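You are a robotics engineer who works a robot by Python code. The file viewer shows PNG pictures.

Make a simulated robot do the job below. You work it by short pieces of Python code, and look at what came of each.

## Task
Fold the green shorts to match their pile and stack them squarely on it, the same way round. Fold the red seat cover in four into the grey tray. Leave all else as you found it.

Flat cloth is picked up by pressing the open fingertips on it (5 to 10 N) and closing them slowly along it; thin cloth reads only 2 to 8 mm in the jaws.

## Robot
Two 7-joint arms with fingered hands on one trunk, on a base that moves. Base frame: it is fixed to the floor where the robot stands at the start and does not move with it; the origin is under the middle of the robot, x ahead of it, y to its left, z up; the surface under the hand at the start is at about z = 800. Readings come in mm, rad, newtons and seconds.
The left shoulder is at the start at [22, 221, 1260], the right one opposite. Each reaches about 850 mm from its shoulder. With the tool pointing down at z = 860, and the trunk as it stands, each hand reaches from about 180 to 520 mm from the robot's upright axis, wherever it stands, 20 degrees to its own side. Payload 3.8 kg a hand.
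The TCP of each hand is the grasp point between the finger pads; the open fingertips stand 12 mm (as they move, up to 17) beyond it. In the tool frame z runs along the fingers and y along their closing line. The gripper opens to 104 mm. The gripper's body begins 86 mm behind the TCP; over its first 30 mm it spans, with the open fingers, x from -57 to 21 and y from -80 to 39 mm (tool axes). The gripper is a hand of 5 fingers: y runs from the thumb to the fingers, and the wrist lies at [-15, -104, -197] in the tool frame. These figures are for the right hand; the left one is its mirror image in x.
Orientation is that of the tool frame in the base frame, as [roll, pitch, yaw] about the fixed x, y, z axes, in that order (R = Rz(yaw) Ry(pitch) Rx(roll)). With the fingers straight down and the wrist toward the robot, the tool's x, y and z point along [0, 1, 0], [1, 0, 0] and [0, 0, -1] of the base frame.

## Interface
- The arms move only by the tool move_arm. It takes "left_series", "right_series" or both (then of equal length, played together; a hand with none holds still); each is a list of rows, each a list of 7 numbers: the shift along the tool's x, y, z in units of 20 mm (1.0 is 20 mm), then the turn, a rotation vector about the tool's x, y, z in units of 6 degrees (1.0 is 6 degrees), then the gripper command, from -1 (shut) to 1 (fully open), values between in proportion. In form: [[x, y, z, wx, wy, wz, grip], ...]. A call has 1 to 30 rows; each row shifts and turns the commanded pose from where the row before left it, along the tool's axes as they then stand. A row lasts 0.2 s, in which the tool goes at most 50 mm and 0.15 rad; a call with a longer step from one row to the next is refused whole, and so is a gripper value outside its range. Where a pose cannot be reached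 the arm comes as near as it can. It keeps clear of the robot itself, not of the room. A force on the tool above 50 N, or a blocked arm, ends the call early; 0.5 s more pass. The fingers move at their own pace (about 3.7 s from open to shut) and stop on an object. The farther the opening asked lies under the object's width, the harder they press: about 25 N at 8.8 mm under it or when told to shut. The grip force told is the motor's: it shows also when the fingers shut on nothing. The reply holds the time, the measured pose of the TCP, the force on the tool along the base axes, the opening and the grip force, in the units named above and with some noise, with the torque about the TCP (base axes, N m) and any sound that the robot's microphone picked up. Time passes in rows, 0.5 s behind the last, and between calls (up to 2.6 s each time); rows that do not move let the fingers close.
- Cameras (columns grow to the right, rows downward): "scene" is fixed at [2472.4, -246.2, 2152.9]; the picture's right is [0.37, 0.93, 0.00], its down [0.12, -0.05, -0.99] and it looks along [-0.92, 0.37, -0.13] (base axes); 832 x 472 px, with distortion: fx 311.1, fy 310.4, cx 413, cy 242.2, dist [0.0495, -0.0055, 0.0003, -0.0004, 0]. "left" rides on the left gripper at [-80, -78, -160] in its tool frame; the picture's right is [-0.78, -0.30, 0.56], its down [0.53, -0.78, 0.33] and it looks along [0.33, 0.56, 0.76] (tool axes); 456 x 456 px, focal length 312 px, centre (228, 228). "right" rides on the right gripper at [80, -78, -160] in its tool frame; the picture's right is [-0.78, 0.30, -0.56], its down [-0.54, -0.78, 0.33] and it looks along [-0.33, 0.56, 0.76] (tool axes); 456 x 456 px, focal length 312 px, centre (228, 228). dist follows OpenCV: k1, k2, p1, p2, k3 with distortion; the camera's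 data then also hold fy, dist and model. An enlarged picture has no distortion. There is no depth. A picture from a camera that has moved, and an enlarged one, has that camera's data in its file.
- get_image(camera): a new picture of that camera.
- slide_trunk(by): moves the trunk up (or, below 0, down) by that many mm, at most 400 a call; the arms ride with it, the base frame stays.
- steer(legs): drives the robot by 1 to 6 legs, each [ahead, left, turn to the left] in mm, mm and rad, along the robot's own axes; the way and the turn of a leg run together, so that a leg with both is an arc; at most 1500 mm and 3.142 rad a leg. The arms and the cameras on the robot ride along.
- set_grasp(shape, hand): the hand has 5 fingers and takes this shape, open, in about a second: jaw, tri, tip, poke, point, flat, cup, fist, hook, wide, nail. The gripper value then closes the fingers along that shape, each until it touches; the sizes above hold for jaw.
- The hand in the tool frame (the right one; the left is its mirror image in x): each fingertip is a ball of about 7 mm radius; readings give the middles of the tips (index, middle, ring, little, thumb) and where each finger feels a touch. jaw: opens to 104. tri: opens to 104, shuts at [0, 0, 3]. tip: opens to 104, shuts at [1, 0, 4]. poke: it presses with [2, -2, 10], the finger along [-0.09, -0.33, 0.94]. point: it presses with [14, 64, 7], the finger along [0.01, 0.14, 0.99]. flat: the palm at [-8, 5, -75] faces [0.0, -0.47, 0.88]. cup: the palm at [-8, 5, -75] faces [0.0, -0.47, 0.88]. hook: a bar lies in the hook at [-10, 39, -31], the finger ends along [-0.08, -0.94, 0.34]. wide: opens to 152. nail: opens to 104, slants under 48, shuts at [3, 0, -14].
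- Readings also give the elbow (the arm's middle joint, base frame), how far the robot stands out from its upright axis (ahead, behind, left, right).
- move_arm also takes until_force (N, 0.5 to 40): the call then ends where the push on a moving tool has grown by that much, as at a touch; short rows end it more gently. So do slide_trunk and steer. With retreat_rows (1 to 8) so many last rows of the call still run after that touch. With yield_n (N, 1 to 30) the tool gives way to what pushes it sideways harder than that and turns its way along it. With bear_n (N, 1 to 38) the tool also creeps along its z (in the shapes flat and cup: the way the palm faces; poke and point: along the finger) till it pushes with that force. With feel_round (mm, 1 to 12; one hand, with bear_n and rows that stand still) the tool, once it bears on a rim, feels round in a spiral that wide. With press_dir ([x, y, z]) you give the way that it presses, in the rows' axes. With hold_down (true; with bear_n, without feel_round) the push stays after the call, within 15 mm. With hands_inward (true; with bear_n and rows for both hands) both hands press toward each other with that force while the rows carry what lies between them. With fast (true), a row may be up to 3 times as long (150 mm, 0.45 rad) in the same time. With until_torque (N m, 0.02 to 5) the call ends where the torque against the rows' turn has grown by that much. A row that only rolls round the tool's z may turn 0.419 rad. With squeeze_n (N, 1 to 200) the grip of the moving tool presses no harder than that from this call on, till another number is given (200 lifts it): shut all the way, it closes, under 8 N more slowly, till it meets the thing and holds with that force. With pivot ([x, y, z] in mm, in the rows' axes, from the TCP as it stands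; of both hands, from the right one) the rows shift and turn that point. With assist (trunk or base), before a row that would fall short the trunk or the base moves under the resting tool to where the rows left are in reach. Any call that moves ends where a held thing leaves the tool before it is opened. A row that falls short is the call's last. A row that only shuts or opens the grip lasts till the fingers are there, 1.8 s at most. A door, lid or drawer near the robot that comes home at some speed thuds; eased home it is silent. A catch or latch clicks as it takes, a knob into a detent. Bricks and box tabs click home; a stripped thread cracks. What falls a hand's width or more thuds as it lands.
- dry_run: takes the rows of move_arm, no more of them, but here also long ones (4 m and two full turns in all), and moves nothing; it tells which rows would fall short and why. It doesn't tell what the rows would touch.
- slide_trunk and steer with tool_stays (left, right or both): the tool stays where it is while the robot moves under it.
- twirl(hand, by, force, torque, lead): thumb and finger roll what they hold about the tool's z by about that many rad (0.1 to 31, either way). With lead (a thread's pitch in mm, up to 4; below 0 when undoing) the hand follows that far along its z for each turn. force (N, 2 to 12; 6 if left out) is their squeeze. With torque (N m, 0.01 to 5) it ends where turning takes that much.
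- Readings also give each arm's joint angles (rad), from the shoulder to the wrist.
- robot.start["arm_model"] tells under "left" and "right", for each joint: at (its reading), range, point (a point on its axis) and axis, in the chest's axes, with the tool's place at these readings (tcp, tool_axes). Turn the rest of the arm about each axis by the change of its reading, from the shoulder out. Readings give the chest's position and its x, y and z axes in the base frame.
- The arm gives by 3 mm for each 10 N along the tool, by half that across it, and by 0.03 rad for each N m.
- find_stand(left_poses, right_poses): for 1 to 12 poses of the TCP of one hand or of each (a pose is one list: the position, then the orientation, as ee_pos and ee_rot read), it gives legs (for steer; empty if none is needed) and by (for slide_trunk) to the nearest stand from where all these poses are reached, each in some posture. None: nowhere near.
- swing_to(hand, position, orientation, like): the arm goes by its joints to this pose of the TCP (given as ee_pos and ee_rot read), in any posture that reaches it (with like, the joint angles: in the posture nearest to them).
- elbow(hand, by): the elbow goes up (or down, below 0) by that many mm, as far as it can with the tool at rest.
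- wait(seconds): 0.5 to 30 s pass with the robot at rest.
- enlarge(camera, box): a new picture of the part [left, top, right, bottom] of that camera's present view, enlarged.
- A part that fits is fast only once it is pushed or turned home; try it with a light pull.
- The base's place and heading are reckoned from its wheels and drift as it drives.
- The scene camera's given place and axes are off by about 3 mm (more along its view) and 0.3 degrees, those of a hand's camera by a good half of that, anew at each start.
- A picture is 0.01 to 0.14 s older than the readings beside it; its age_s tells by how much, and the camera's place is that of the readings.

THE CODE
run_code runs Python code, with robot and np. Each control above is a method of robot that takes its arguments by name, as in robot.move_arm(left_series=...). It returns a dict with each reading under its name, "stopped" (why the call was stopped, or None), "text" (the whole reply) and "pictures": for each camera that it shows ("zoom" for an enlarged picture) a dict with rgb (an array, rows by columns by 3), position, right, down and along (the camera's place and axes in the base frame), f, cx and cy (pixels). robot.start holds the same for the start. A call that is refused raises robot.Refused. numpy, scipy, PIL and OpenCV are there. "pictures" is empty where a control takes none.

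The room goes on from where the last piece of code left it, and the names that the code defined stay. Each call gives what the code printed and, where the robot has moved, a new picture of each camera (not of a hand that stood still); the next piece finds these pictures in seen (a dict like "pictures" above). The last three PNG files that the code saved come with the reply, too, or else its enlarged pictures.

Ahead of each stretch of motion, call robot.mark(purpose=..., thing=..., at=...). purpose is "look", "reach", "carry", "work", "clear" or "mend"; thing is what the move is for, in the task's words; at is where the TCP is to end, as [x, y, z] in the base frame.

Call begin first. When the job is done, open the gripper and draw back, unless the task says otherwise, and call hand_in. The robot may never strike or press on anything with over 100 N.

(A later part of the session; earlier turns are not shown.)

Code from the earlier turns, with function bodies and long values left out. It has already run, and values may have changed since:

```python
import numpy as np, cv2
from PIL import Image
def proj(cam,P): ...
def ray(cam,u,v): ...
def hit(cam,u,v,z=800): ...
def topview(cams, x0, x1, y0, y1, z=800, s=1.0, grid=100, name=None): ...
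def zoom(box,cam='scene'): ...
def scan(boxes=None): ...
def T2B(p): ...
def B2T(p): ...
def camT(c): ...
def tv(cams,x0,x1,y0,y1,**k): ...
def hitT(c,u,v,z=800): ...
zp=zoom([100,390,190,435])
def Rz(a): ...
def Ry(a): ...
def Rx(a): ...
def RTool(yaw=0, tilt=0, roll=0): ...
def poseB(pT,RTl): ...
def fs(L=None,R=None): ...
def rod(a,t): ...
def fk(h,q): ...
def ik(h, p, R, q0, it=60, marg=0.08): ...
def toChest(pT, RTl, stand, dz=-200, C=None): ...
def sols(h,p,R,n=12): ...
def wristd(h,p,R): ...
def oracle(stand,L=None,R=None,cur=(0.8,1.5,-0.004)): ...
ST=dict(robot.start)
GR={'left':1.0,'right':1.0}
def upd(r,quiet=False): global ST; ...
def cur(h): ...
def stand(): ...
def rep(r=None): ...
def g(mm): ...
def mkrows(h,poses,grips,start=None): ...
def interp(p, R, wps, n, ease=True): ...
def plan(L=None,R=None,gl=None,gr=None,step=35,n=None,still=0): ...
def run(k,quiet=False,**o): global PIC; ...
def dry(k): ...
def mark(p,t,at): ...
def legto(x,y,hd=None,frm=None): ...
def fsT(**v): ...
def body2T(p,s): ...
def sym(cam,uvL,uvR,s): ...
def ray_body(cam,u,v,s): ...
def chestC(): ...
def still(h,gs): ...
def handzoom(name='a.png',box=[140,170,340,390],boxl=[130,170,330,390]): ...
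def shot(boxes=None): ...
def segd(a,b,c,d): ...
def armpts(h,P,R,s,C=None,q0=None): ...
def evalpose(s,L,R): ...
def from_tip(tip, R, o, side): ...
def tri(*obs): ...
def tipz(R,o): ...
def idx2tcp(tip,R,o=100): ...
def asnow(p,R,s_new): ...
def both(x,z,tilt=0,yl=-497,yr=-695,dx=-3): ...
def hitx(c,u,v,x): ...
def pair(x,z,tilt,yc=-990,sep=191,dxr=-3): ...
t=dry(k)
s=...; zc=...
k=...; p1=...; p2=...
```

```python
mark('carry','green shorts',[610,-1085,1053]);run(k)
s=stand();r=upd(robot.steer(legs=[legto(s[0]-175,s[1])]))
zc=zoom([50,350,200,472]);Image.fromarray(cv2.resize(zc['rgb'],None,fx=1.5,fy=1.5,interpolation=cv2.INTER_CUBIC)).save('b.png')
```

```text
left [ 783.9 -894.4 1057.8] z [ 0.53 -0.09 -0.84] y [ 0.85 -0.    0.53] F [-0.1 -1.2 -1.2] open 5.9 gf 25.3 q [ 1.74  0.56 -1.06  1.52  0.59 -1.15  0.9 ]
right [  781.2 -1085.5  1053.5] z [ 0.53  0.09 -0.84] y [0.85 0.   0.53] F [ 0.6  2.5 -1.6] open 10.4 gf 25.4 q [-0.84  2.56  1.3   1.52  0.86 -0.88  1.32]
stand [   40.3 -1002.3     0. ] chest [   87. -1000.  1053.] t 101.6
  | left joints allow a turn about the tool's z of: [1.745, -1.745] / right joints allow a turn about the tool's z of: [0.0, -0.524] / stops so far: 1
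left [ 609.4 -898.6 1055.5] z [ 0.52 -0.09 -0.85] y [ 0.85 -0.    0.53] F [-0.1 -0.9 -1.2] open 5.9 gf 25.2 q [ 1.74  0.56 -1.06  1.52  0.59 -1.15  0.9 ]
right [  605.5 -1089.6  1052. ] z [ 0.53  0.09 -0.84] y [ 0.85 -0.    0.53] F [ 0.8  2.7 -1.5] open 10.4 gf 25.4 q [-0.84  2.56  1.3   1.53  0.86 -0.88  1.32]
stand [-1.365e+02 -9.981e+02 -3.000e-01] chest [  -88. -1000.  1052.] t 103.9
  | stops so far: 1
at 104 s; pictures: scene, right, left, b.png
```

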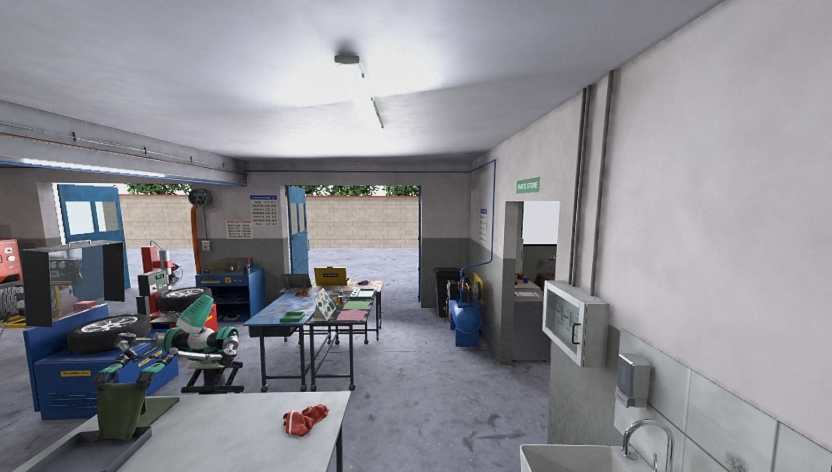

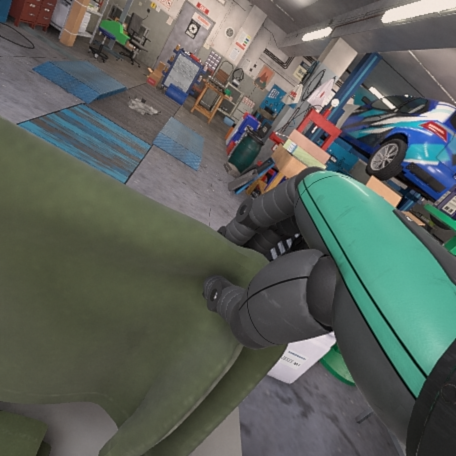

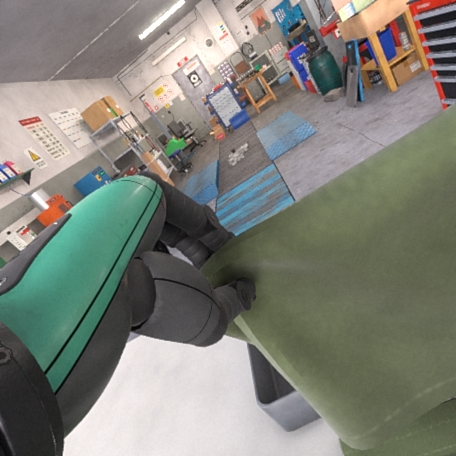

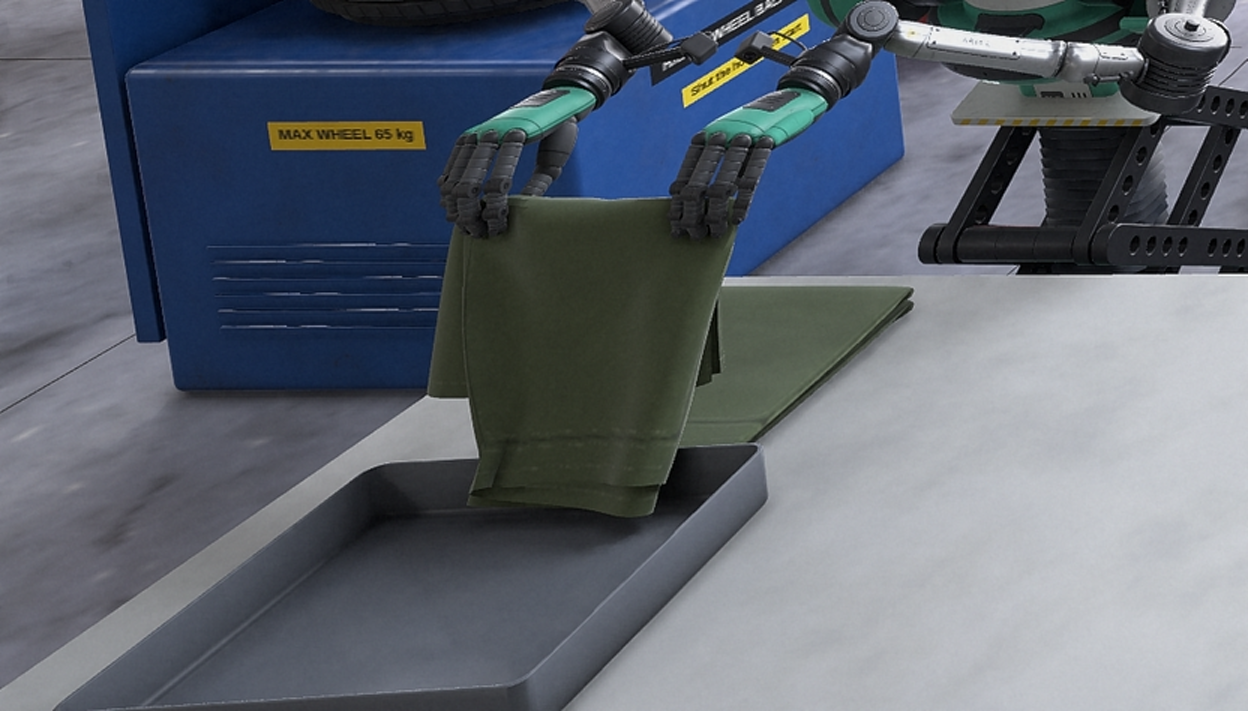

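```python
print(tri((zc,720/1.5,372/1.5),(seen['left'],345,445)))
print(tri((zc,428/1.5,395/1.5),(seen['right'],190,455)))
for x in [560,590,620]: print(hitx(zc,720/1.5,372/1.5,x),hitx(zc,697/1.5,386/1.5,x),hitx(zc,428/1.5,395/1.5,x))
a=zoom([228,228,456,456],'left')['rgb'];b=zoom([0,228,280,456],'right')['rgb']
Image.fromarray(np.hstack([a,b])).save('a.png')
```

```text
(array([ 599.9, -895.4,  889.5]), [7.7, 7.7])
(array([  617.4, -1184.5,   870.7]), [8.6, 8.6])
[ 560. -941.  859.] [ 560. -968.  843.] [  560. -1255.   832.]
[ 590. -914.  880.] [ 590. -940.  864.] [  590. -1223.   854.]
[ 620. -888.  901.] [ 620. -913.  886.] [  620. -1191.   876.]
at 107 s; pictures: a.png
```

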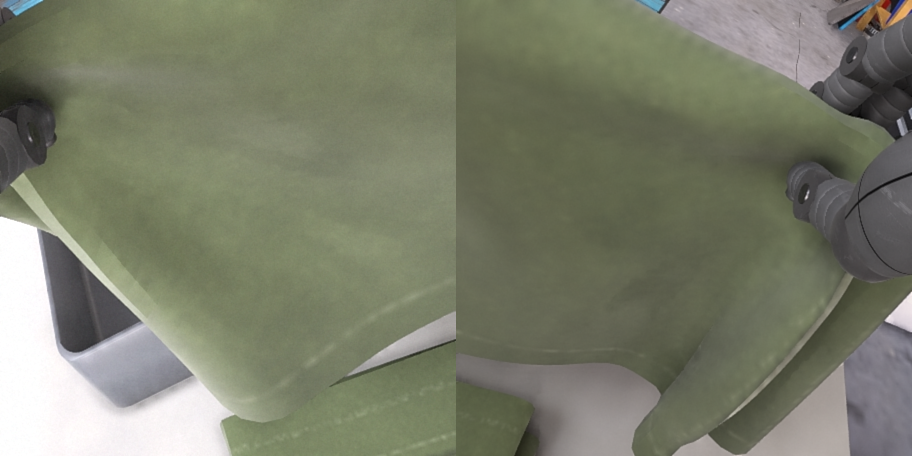

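```python
W=[pair(610,1003,32,-990,190),pair(600,993,32,-989,190),pair(562,978,34,-988,190),pair(530,958,36,-988,190),pair(490,922,38,-988,190)]
k=plan(L=[w[0] for w in W],R=[w[1] for w in W],n=16)
t=dry(k)
if 'every row' in t:
    mark('carry','green shorts',W[-1][1][0]);run(k)
    zc=zoom([60,365,200,472]);Image.fromarray(cv2.resize(zc['rgb'],None,fx=1.5,fy=1.5,interpolation=cv2.INTER_CUBIC)).save('b.png')
```

```text
dry: every row is in reach
left fingertips at the last pose, as now bent (base frame): [[130.0, -1021.0, 931.0], [135.0, -1005.0, 928.0], [136.0, -988.0, 927.0], [136.0, -970.0, 936.0], [115.0, -1013.0, 922.0]]
right fingertips at the last pose, as now bent (base frame): [[61.0, -1183.0, 928.0], [55.0, -1200.0, 926.0], [42.0, -1215.0, 924.0], [31.0, -1228.0, 934.0], [44.0, -1183.0, 919.0]]
left [ 488.6 -893.3  925.6] z [ 0.61 -0.09 -0.79] y [ 0.79 -0.    0.61] F [ 0.1 -0.4 -0.4] open 5.9 gf 24.8 q [ 1.35  0.88 -1.12  2.16  0.14 -1.2   1.3 ]
right [  486.1 -1082.4   921.1] z [ 0.61  0.09 -0.79] y [0.79 0.   0.61] F [ 0.8  2.  -0.6] open 10.4 gf 24.5 q [-0.93  2.38  1.09  2.13  0.26 -1.15  1.88]
stand [-1.365e+02 -9.981e+02 -4.000e-01] chest [ -88. -999. 1052.] t 111.1
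  | left joints allow a turn about the tool's z of: [4.189, -1.047] / right joints allow a turn about the tool's z of: [0.698, -2.618] / stops so far: 1
at 111 s; pictures: scene, right, left, b.png
```

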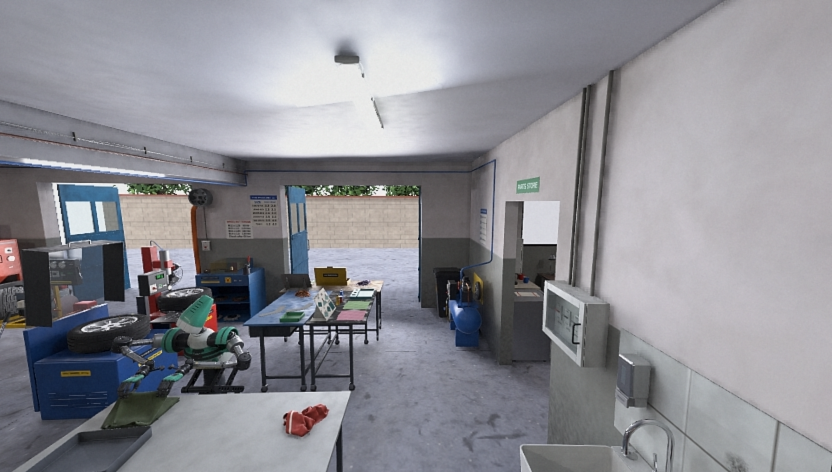

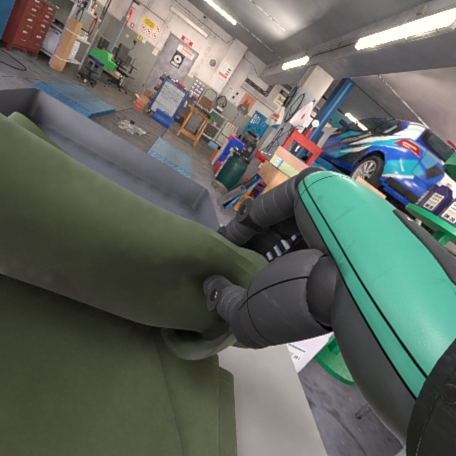

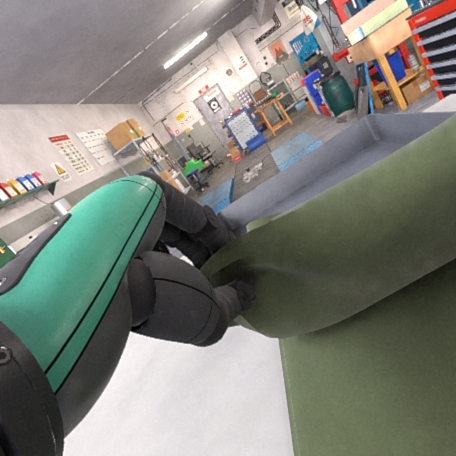

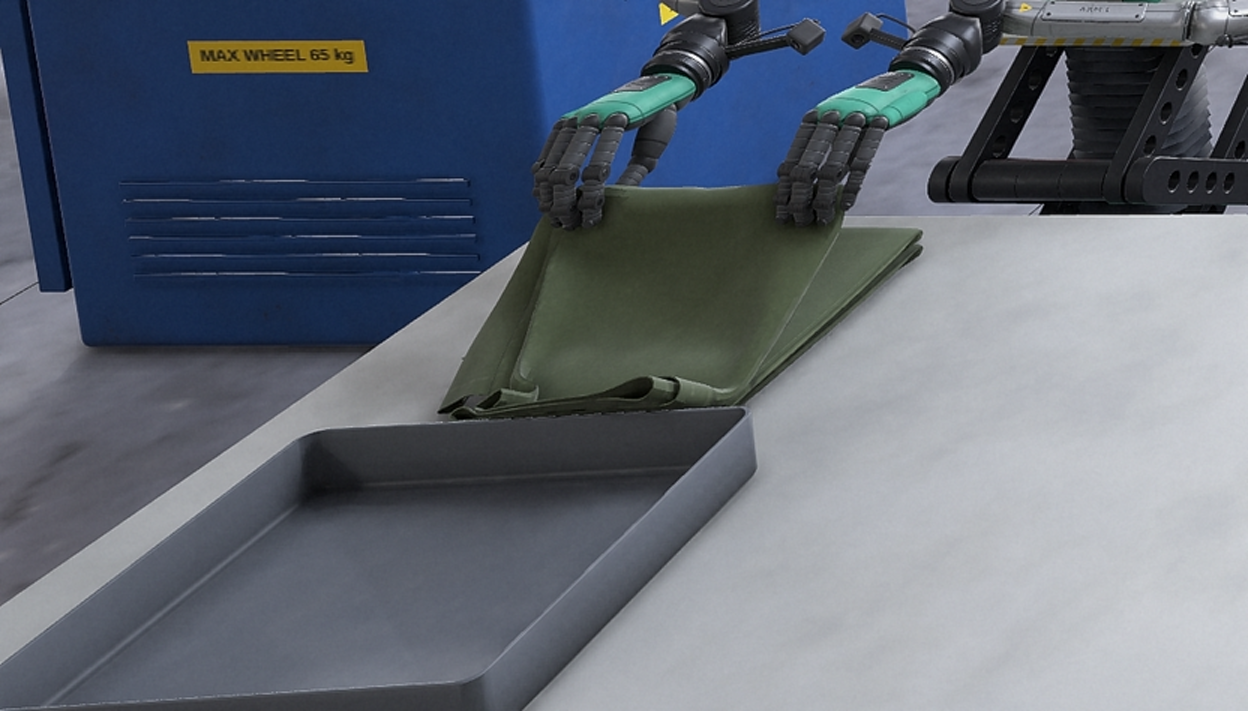

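```python
cl=camT(seen['left']);cr=camT(seen['right'])
print('left edge',[hit(cl,u,v,823).round() for u,v in [(279,340),(296,455)]])
print('hem corner',[hit(cr,u,v,818).round() for u,v in [(234,374),(219,368),(237,455)]])
print('waist side',[hit(cr,u,v,823).round() for u,v in [(156,333),(182,455)]])
print('held left edge',[tri((zc,762/1.5,372/1.5),(seen['left'],279,338))])
zc2=zoom([95,375,185,435]);c=camT(zc2)
im=cv2.resize(zc2['rgb'],None,fx=1.6,fy=1.6,interpolation=cv2.INTER_CUBIC)
for h in ['left','right']:
    p,R=cur(h)
    for t in ST[h+'_fingertips']:
        uv,_=proj(c,p+R@np.array(t)); cv2.circle(im,tuple((uv*1.6).astype(int)),3,(255,0,0),-1)
Image.fromarray(im).save('a.png')
a=tv(seen['left'],380,640,-1050,-800,z=823,s=2.5,grid=20);b=tv(seen['right'],380,640,-1230,-980,z=820,s=2.5,grid=20)
Image.fromarray(np.hstack([a,b])).save('b.png')
print(hitT(zp,1303/1.8,190/1.8,822).round(),hitT(zp,612/1.8,184/1.8,822).round(),hitT(zp,91/1.8,525/1.8,818).round(),hitT(zp,105/1.8,545/1.8,816).round(),hitT(zp,765/1.8,672/1.8,824).round(),hitT(zp,207/1.8,668/1.8,824).round())
```

```text
left edge [array([ 554., -869.,  823.]), array([ 453., -871.,  823.])]
hem corner [array([  541., -1168.,   818.]), array([  540., -1151.,   818.]), array([  467., -1163.,   818.])]
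waist side [array([  541., -1082.,   823.]), array([  450., -1116.,   823.])]
held left edge [(array([ 568.5, -873.1,  818.8]), [8.1, 8.1])]
[ 359. -885.  822.] [  355. -1158.   822.] [  549. -1182.   818.] [  557. -1170.   816.] [ 632. -872.  824.] [  630. -1065.   824.]
at 111 s; pictures: a.png, b.png
```

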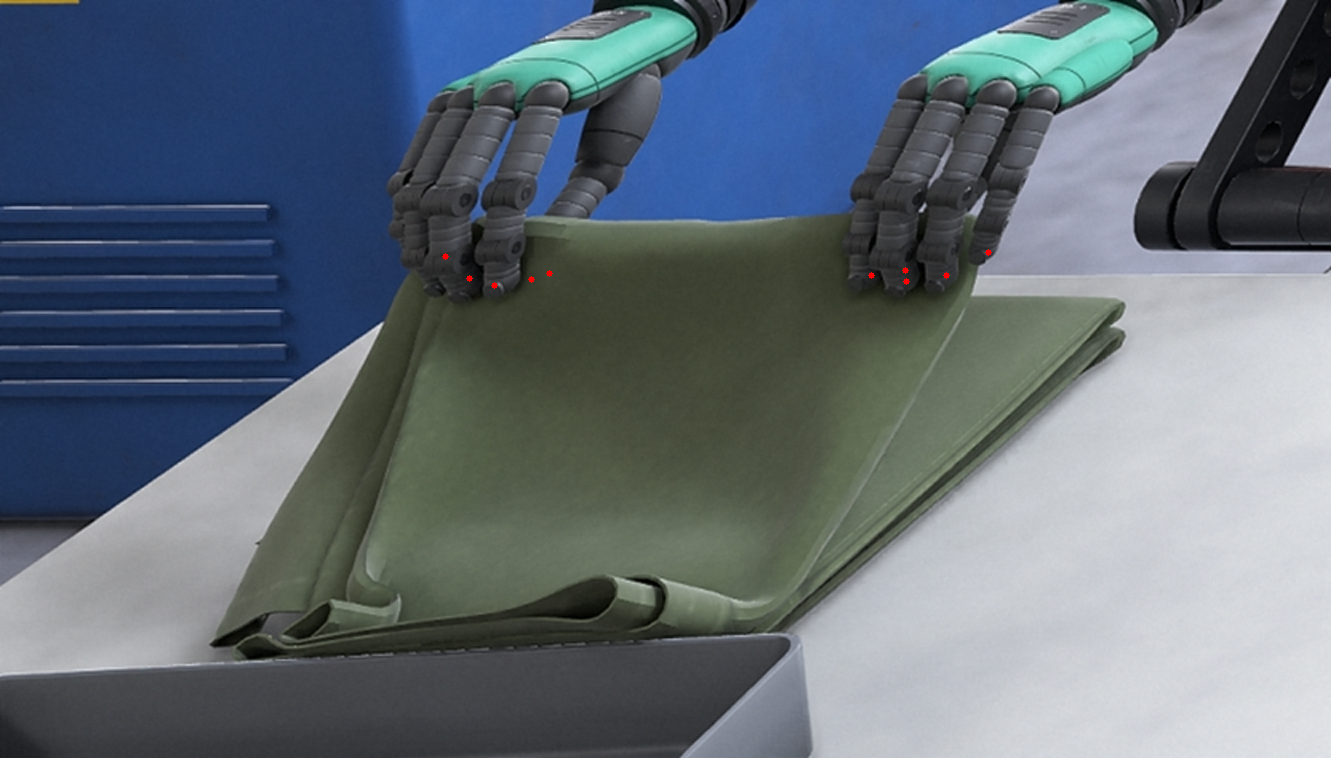

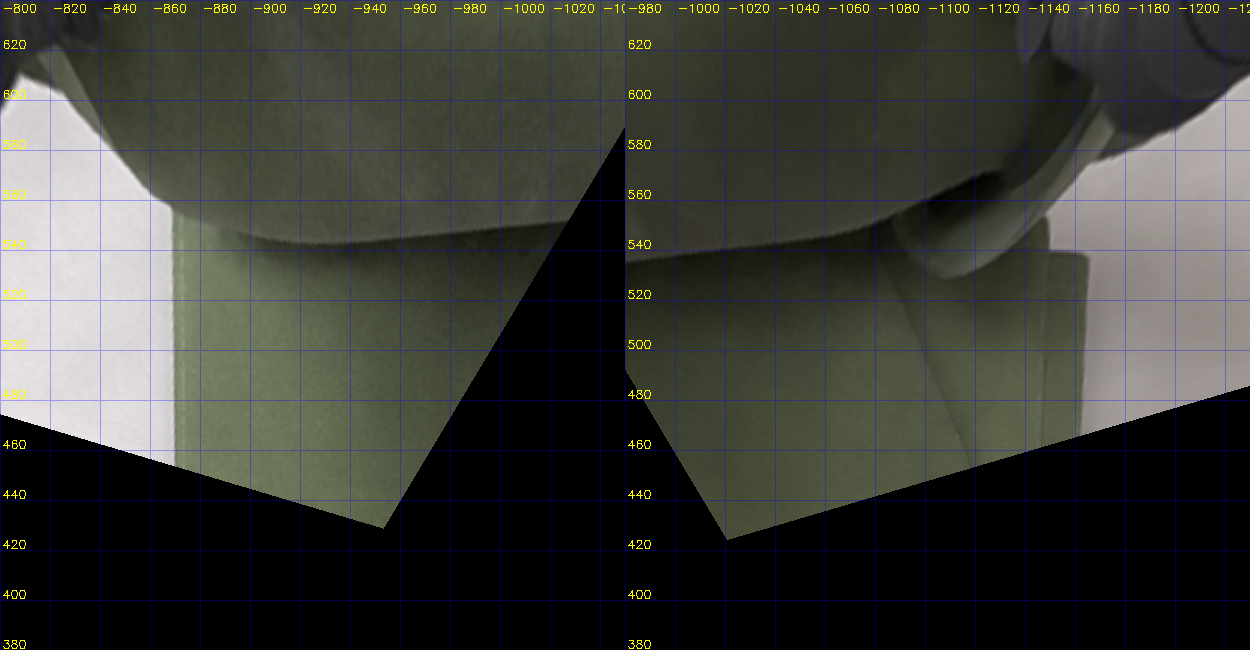

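```python
mark('carry','green shorts',[387,-1096,842])
s=stand();r=upd(robot.steer(legs=[legto(s[0]-45,s[1]-12)]),quiet=True)
W=[pair(425,880,41,-1001,190),pair(392,848,44,-1001,190)]
k=plan(L=[w[0] for w in W],R=[w[1] for w in W],n=9)
t=dry(k)
if 'every row' in t:
    run(k); print(B2T(ST['left_elbow']),B2T(ST['right_elbow']))
    zc=zoom([90,375,200,445]);Image.fromarray(cv2.resize(zc['rgb'],None,fx=1.5,fy=1.5,interpolation=cv2.INTER_CUBIC)).save('b.png')
    a=tv(zp,300,700,-1230,-820,z=823,s=1.6,grid=50);b=tv(zc,300,700,-1230,-820,z=836,s=1.6,grid=50)
    Image.fromarray(np.hstack([a,b])).save('a.png')
```

```text
dry: every row is in reach
left fingertips at the last pose, as now bent (base frame): [[35.0, -997.0, 857.0], [40.0, -981.0, 854.0], [41.0, -964.0, 852.0], [40.0, -946.0, 861.0], [21.0, -989.0, 847.0]]
right fingertips at the last pose, as now bent (base frame): [[-34.0, -1159.0, 854.0], [-40.0, -1176.0, 852.0], [-53.0, -1190.0, 850.0], [-65.0, -1203.0, 859.0], [-51.0, -1159.0, 844.0]]
left [ 391.6 -906.4  850. ] z [ 0.69 -0.09 -0.72] y [ 0.72 -0.    0.7 ] F [-0.1 -0.6  1.3] open 5.9 gf 24.8 q [ 1.08  0.95 -1.23  2.28 -0.33 -1.19  1.52]
right [  388.3 -1096.    847.4] z [ 0.69  0.09 -0.72] y [ 0.72 -0.    0.7 ] F [2.2 2.2 2.4] open 10.4 gf 24.8 q [-1.07  2.41  0.9   2.26 -0.13 -1.39  2.12]
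stand [-1.8310e+02 -1.0105e+03 -1.0000e-01] chest [ -135. -1011.  1053.] t 115.5
  | left joints allow a turn about the tool's z of: [1.396, -1.92] / right joints allow a turn about the tool's z of: [0.524, -3.142] / stops so far: 1
[  52.35695646 -570.98823903  917.1       ] [  132.2999033  -1410.78156197  1078.1       ]
at 116 s; pictures: scene, right, left, b.png, a.png
```

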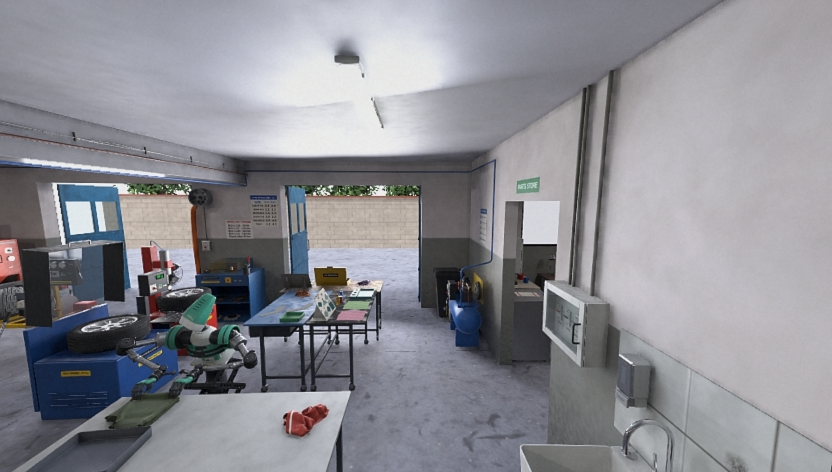

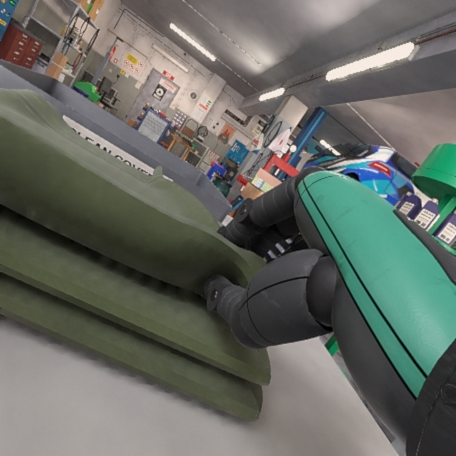

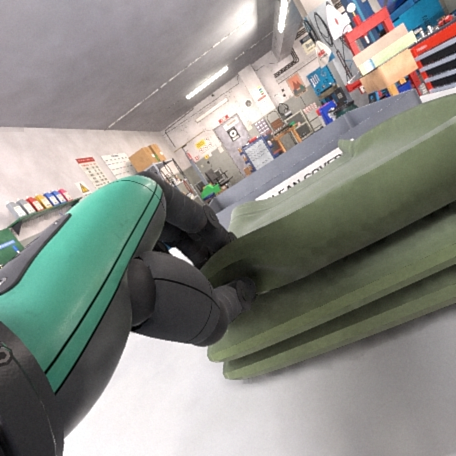

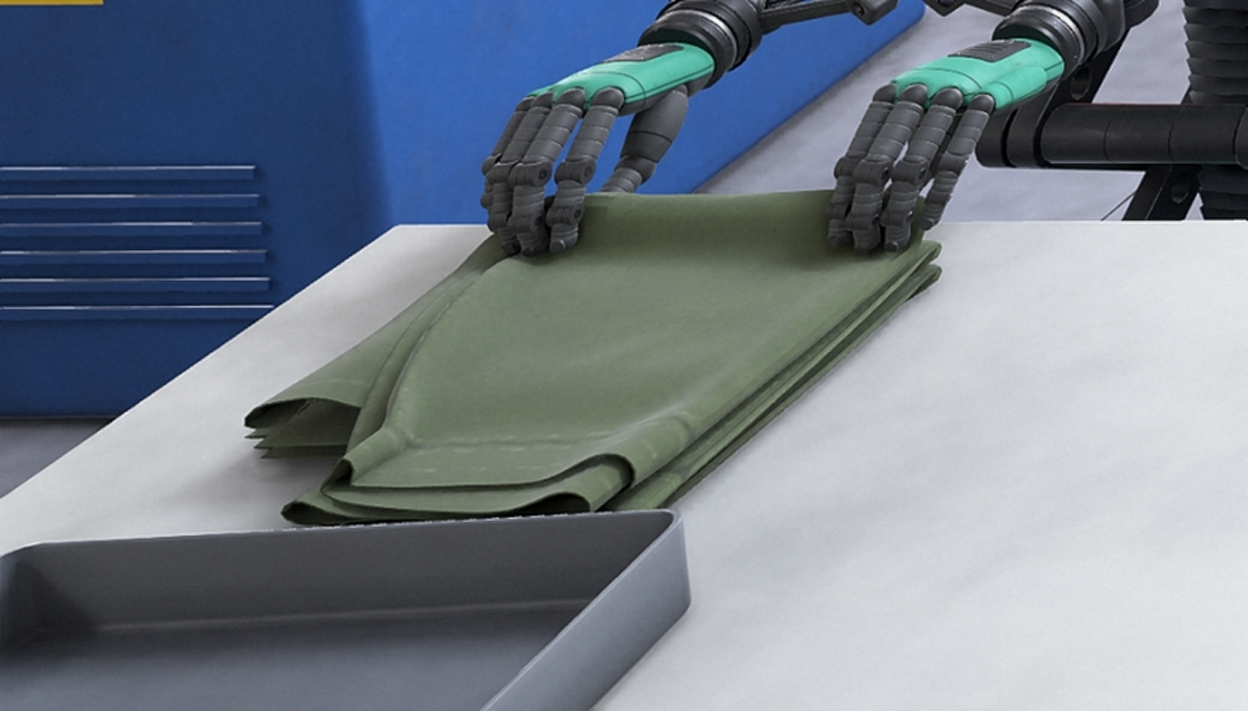

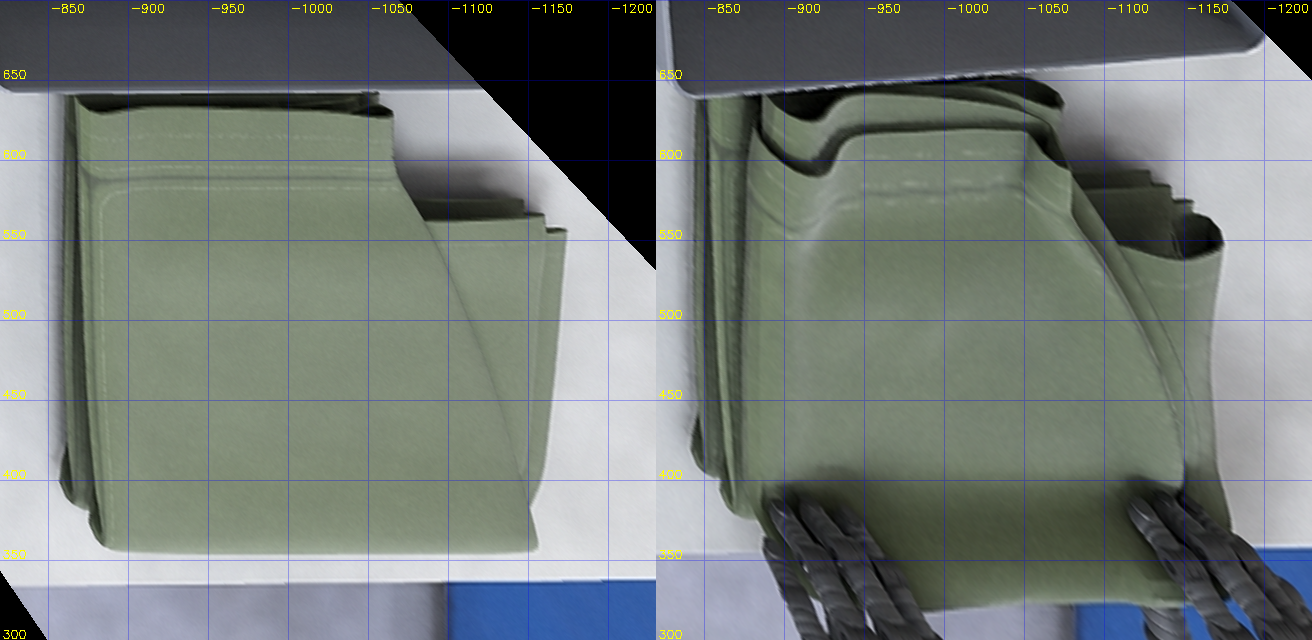

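```python
print('near-left top',tri((seen['left'],208,355),(zc,938/1.5,245/1.5)))
print('near-left low',tri((seen['left'],223,374),(zc,940/1.5,272/1.5)))
cl=camT(seen['left']);cr=camT(seen['right'])
for z in [822,826,830]:
    print(z,'L',hit(cl,210,357,z).round(),hit(cl,455,258,z).round(),'R',hit(cr,269,380,z).round(),hit(cr,0,255,z).round())
za=zoom([100,400,145,435]);Image.fromarray(cv2.resize(za['rgb'],None,fx=1.5,fy=1.5,interpolation=cv2.INTER_CUBIC)).save('a.png')
a=zoom([170,170,456,456],'left')['rgb'];b=zoom([0,150,300,450],'right')['rgb']
Image.fromarray(cv2.resize(np.hstack([a,b]),None,fx=1.5,fy=1.5,interpolation=cv2.INTER_CUBIC)).save('b.png')
```

```text
near-left top (array([ 370.2, -876.6,  829.2]), [0.3, 0.3])
near-left low (array([ 373.5, -874.7,  811.6]), [0.3, 0.3])
822 L [ 379. -871.  822.] [  363. -1012.   822.] R [  359. -1141.   822.] [ 357. -989.  822.]
826 L [ 373. -875.  826.] [  357. -1010.   826.] R [  353. -1136.   826.] [ 351. -991.  826.]
830 L [ 366. -879.  830.] [  351. -1009.   830.] R [  346. -1131.   830.] [ 344. -993.  830.]
at 116 s; pictures: a.png, b.png
```

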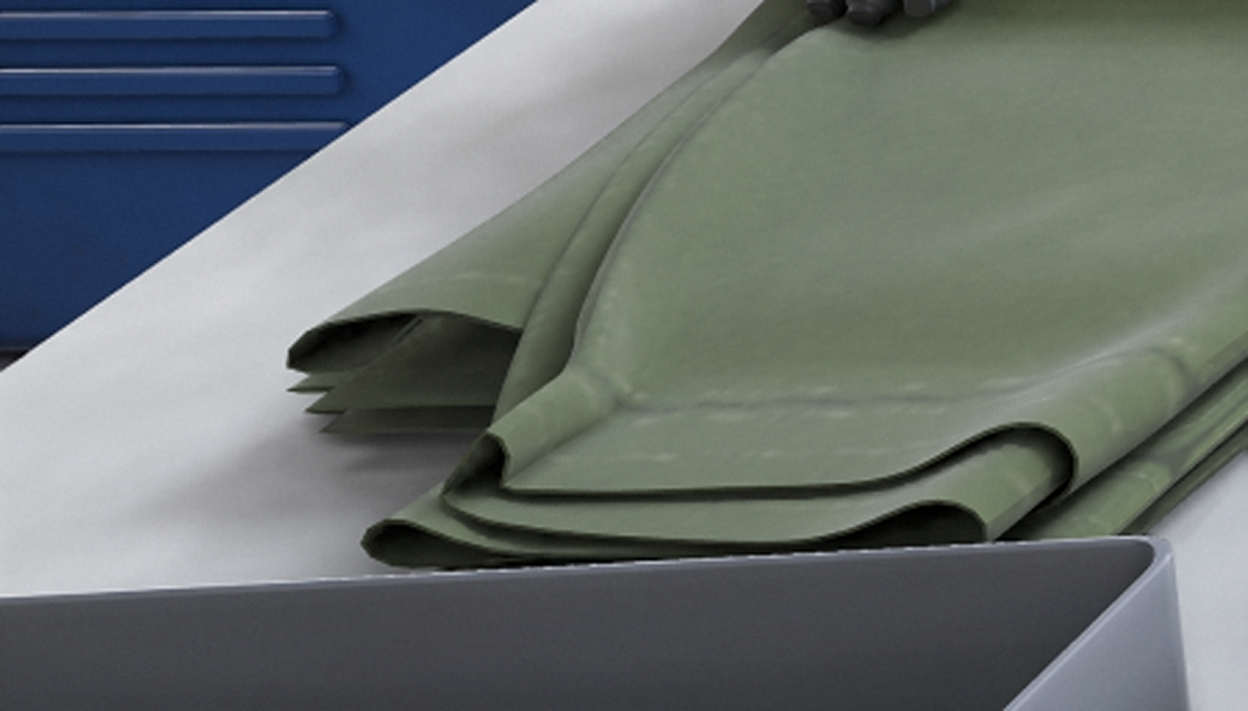

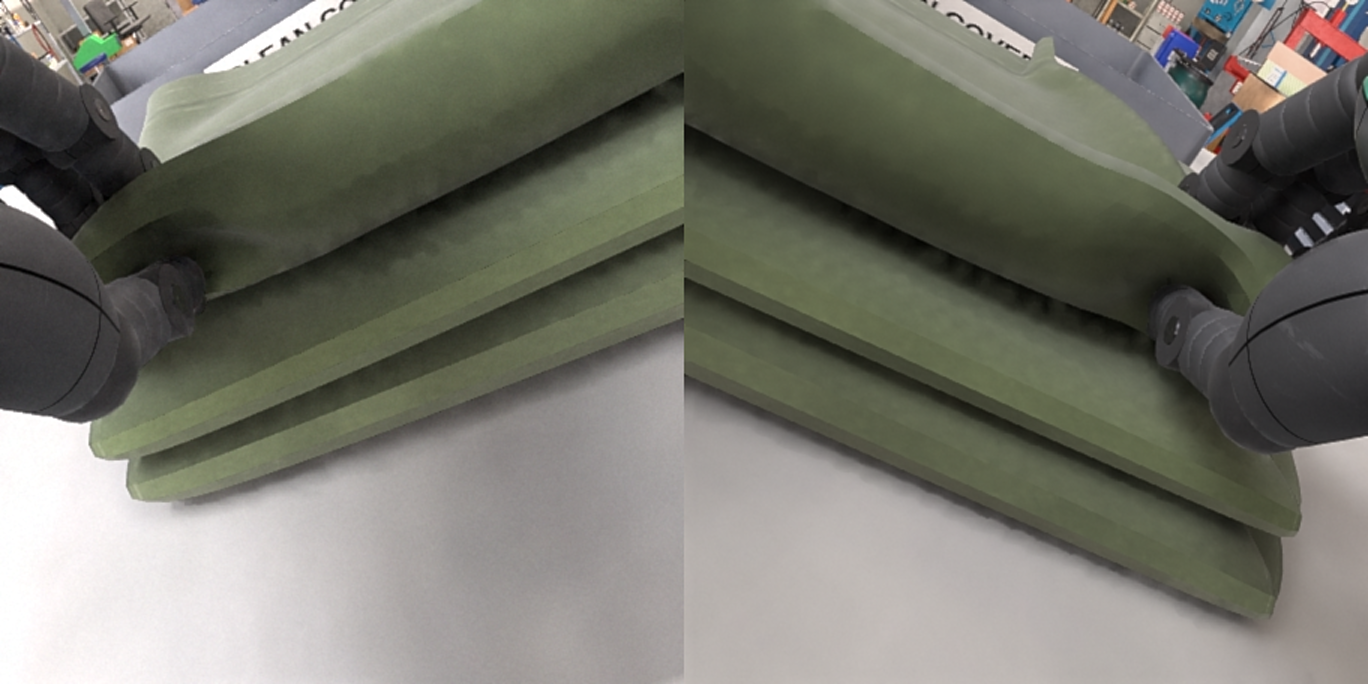

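```python
th={h:cur(h)[0]+cur(h)[1]@np.array(ST[h+'_fingertips'][4]) for h in GR};print(th)
seq=[(0,3,44,0),(0,4,44,14),(0,4,44,19),(-2,4,44,24),(-6,4,43,29),(-14,4,42,34),(-24,4,41,39),(-36,4,40,44),(-48,5,38,48),(-60,8,36,50),(-68,20,33,50),(-70,45,30,50),(-66,75,25,50)]
k={}
for h,rl in [('left',-5),('right',5)]:
    ps=[];gs=[]
    o0=-2*(ST[h+'_fingertips'][4][1]+7.5)
    for dx,dz,tl,o in seq:
        R=RTool(0,tl,rl);ps.append((from_tip(th[h]+[dx,0,dz],R,max(o,o0),-1),R));gs.append(g(o))
    k[h+'_series']=mkrows(h,ps,gs)
t=dry(k)
if 'every row' in t:
    mark('clear','green shorts',ps[-1][0]);run(k)
    zc=zoom([90,375,200,445]);Image.fromarray(cv2.resize(zc['rgb'],None,fx=1.5,fy=1.5,interpolation=cv2.INTER_CUBIC)).save('b.png')
    a=tv(zp,300,700,-1230,-820,z=830,s=1.6,grid=50);b=tv(zc,300,700,-1230,-820,z=844,s=1.6,grid=50)
    Image.fromarray(np.hstack([a,b])).save('a.png')
```

```text
{'left': array([ 388.4241182 , -909.01524863,  846.81194745]), 'right': array([  385.31900084, -1093.69728187,   845.89904136])}
dry: every row is in reach
left fingertips at the last pose, as now bent (base frame): [[-2.0, -985.0, 941.0], [2.0, -968.0, 938.0], [3.0, -951.0, 937.0], [4.0, -934.0, 949.0], [-19.0, -975.0, 936.0]]
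right fingertips at the last pose, as now bent (base frame): [[-70.0, -1142.0, 939.0], [-75.0, -1159.0, 937.0], [-88.0, -1174.0, 938.0], [-98.0, -1187.0, 948.0], [-88.0, -1142.0, 935.0]]
left [ 351.2 -908.8  938.3] z [ 0.42 -0.09 -0.9 ] y [0.91 0.   0.42] F [-0.1 -0.4  0.1] open 48.2 gf 0.0 q [ 1.37  0.91 -1.    2.39  0.48 -1.52  1.25]
right [  348.  -1093.7   935.6] z [ 0.42  0.08 -0.9 ] y [ 0.9  -0.    0.43] F [ 0.4  1.2 -0.3] open 48.4 gf 0.2 q [-0.76  2.29  1.14  2.37  0.68 -1.25  1.77]
stand [-1.8310e+02 -1.0105e+03 -1.0000e-01] chest [ -134. -1011.  1052.] t 119.3
  | left joints allow a turn about the tool's z of: [4.189, -1.571] / right joints allow a turn about the tool's z of: [0.873, -0.873] / stops so far: 1
at 119 s; pictures: scene, right, left, b.png, a.png
```

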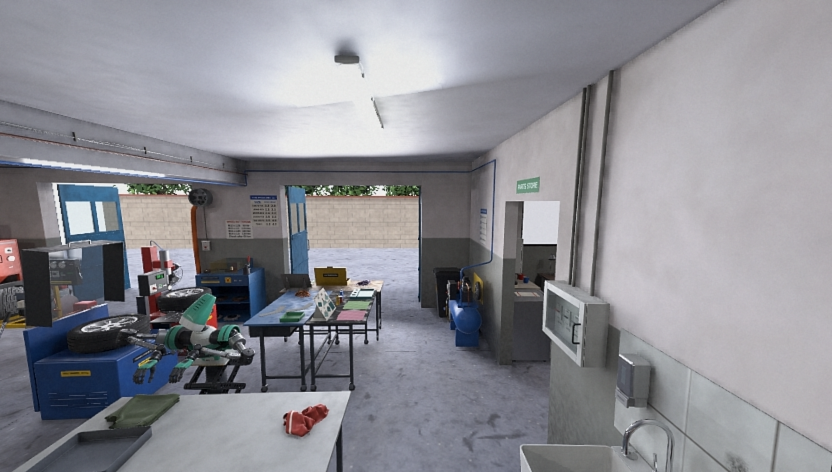

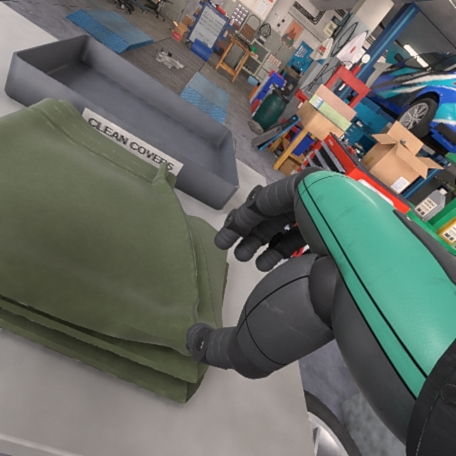

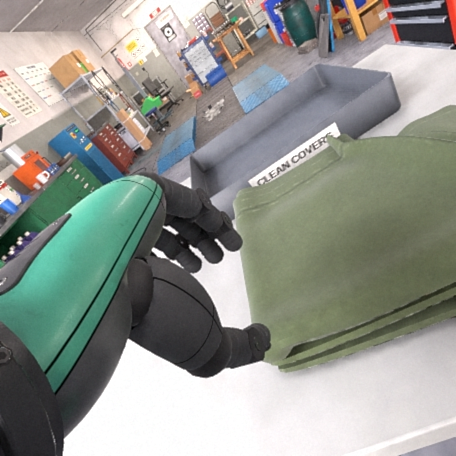

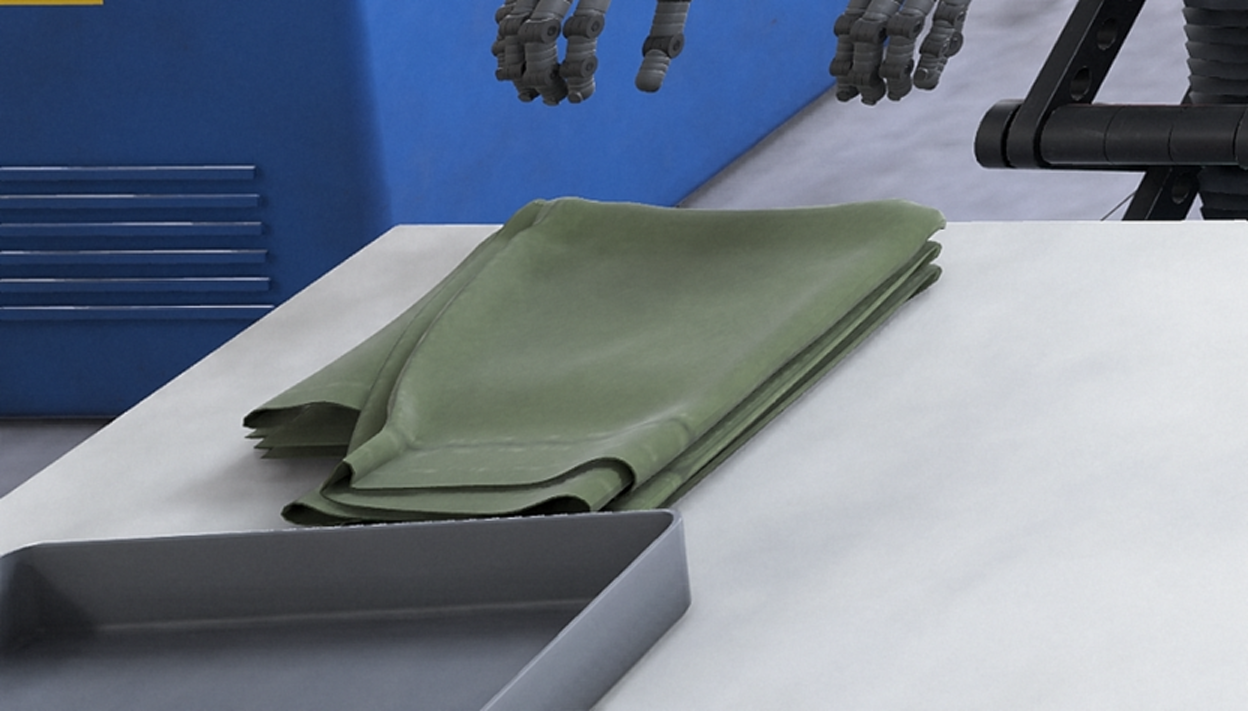

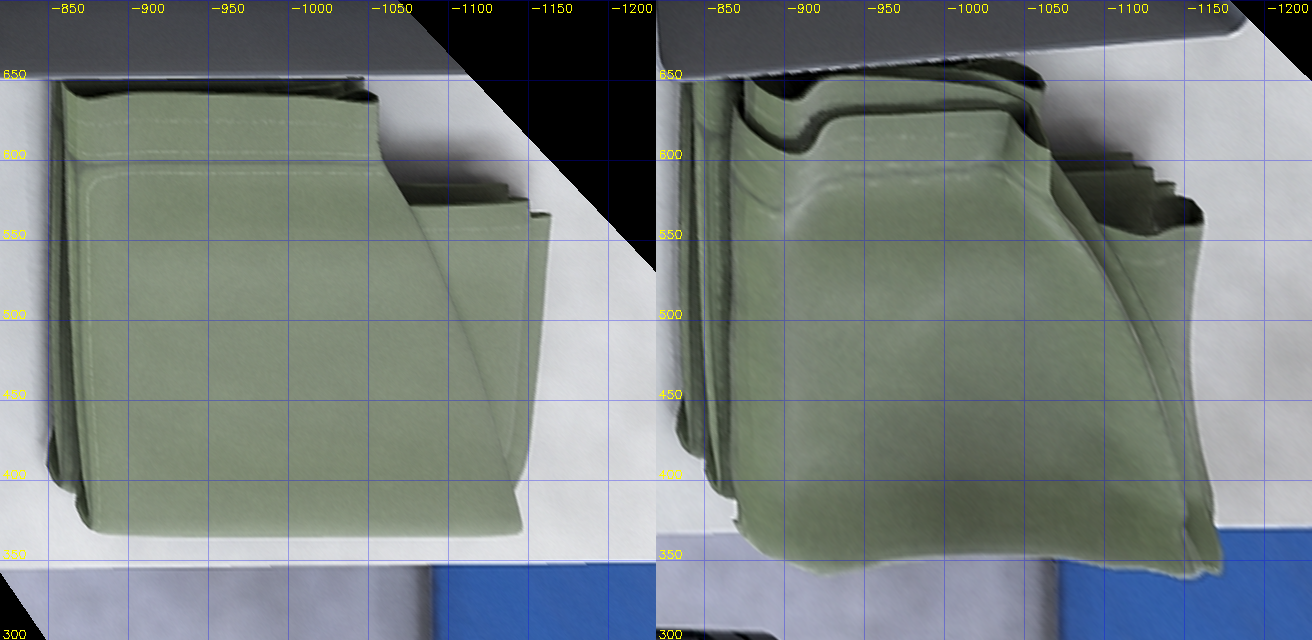

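```python
zl=zoom([220,100,456,400],'left');zr_=zoom([0,90,260,410],'right')
Image.fromarray(cv2.resize(np.hstack([zl['rgb'],zr_['rgb']]),None,fx=1.6,fy=1.6,interpolation=cv2.INTER_CUBIC)).save('b.png')
za=zoom([100,402,135,428]);Image.fromarray(cv2.resize(za['rgb'],None,fx=1.5,fy=1.5,interpolation=cv2.INTER_CUBIC)).save('a.png')
zb=zoom([125,388,190,425]);Image.fromarray(cv2.resize(zb['rgb'],None,fx=1.5,fy=1.5,interpolation=cv2.INTER_CUBIC)).save('c.png')
```

```text
at 119 s; pictures: b.png, a.png, c.png
```

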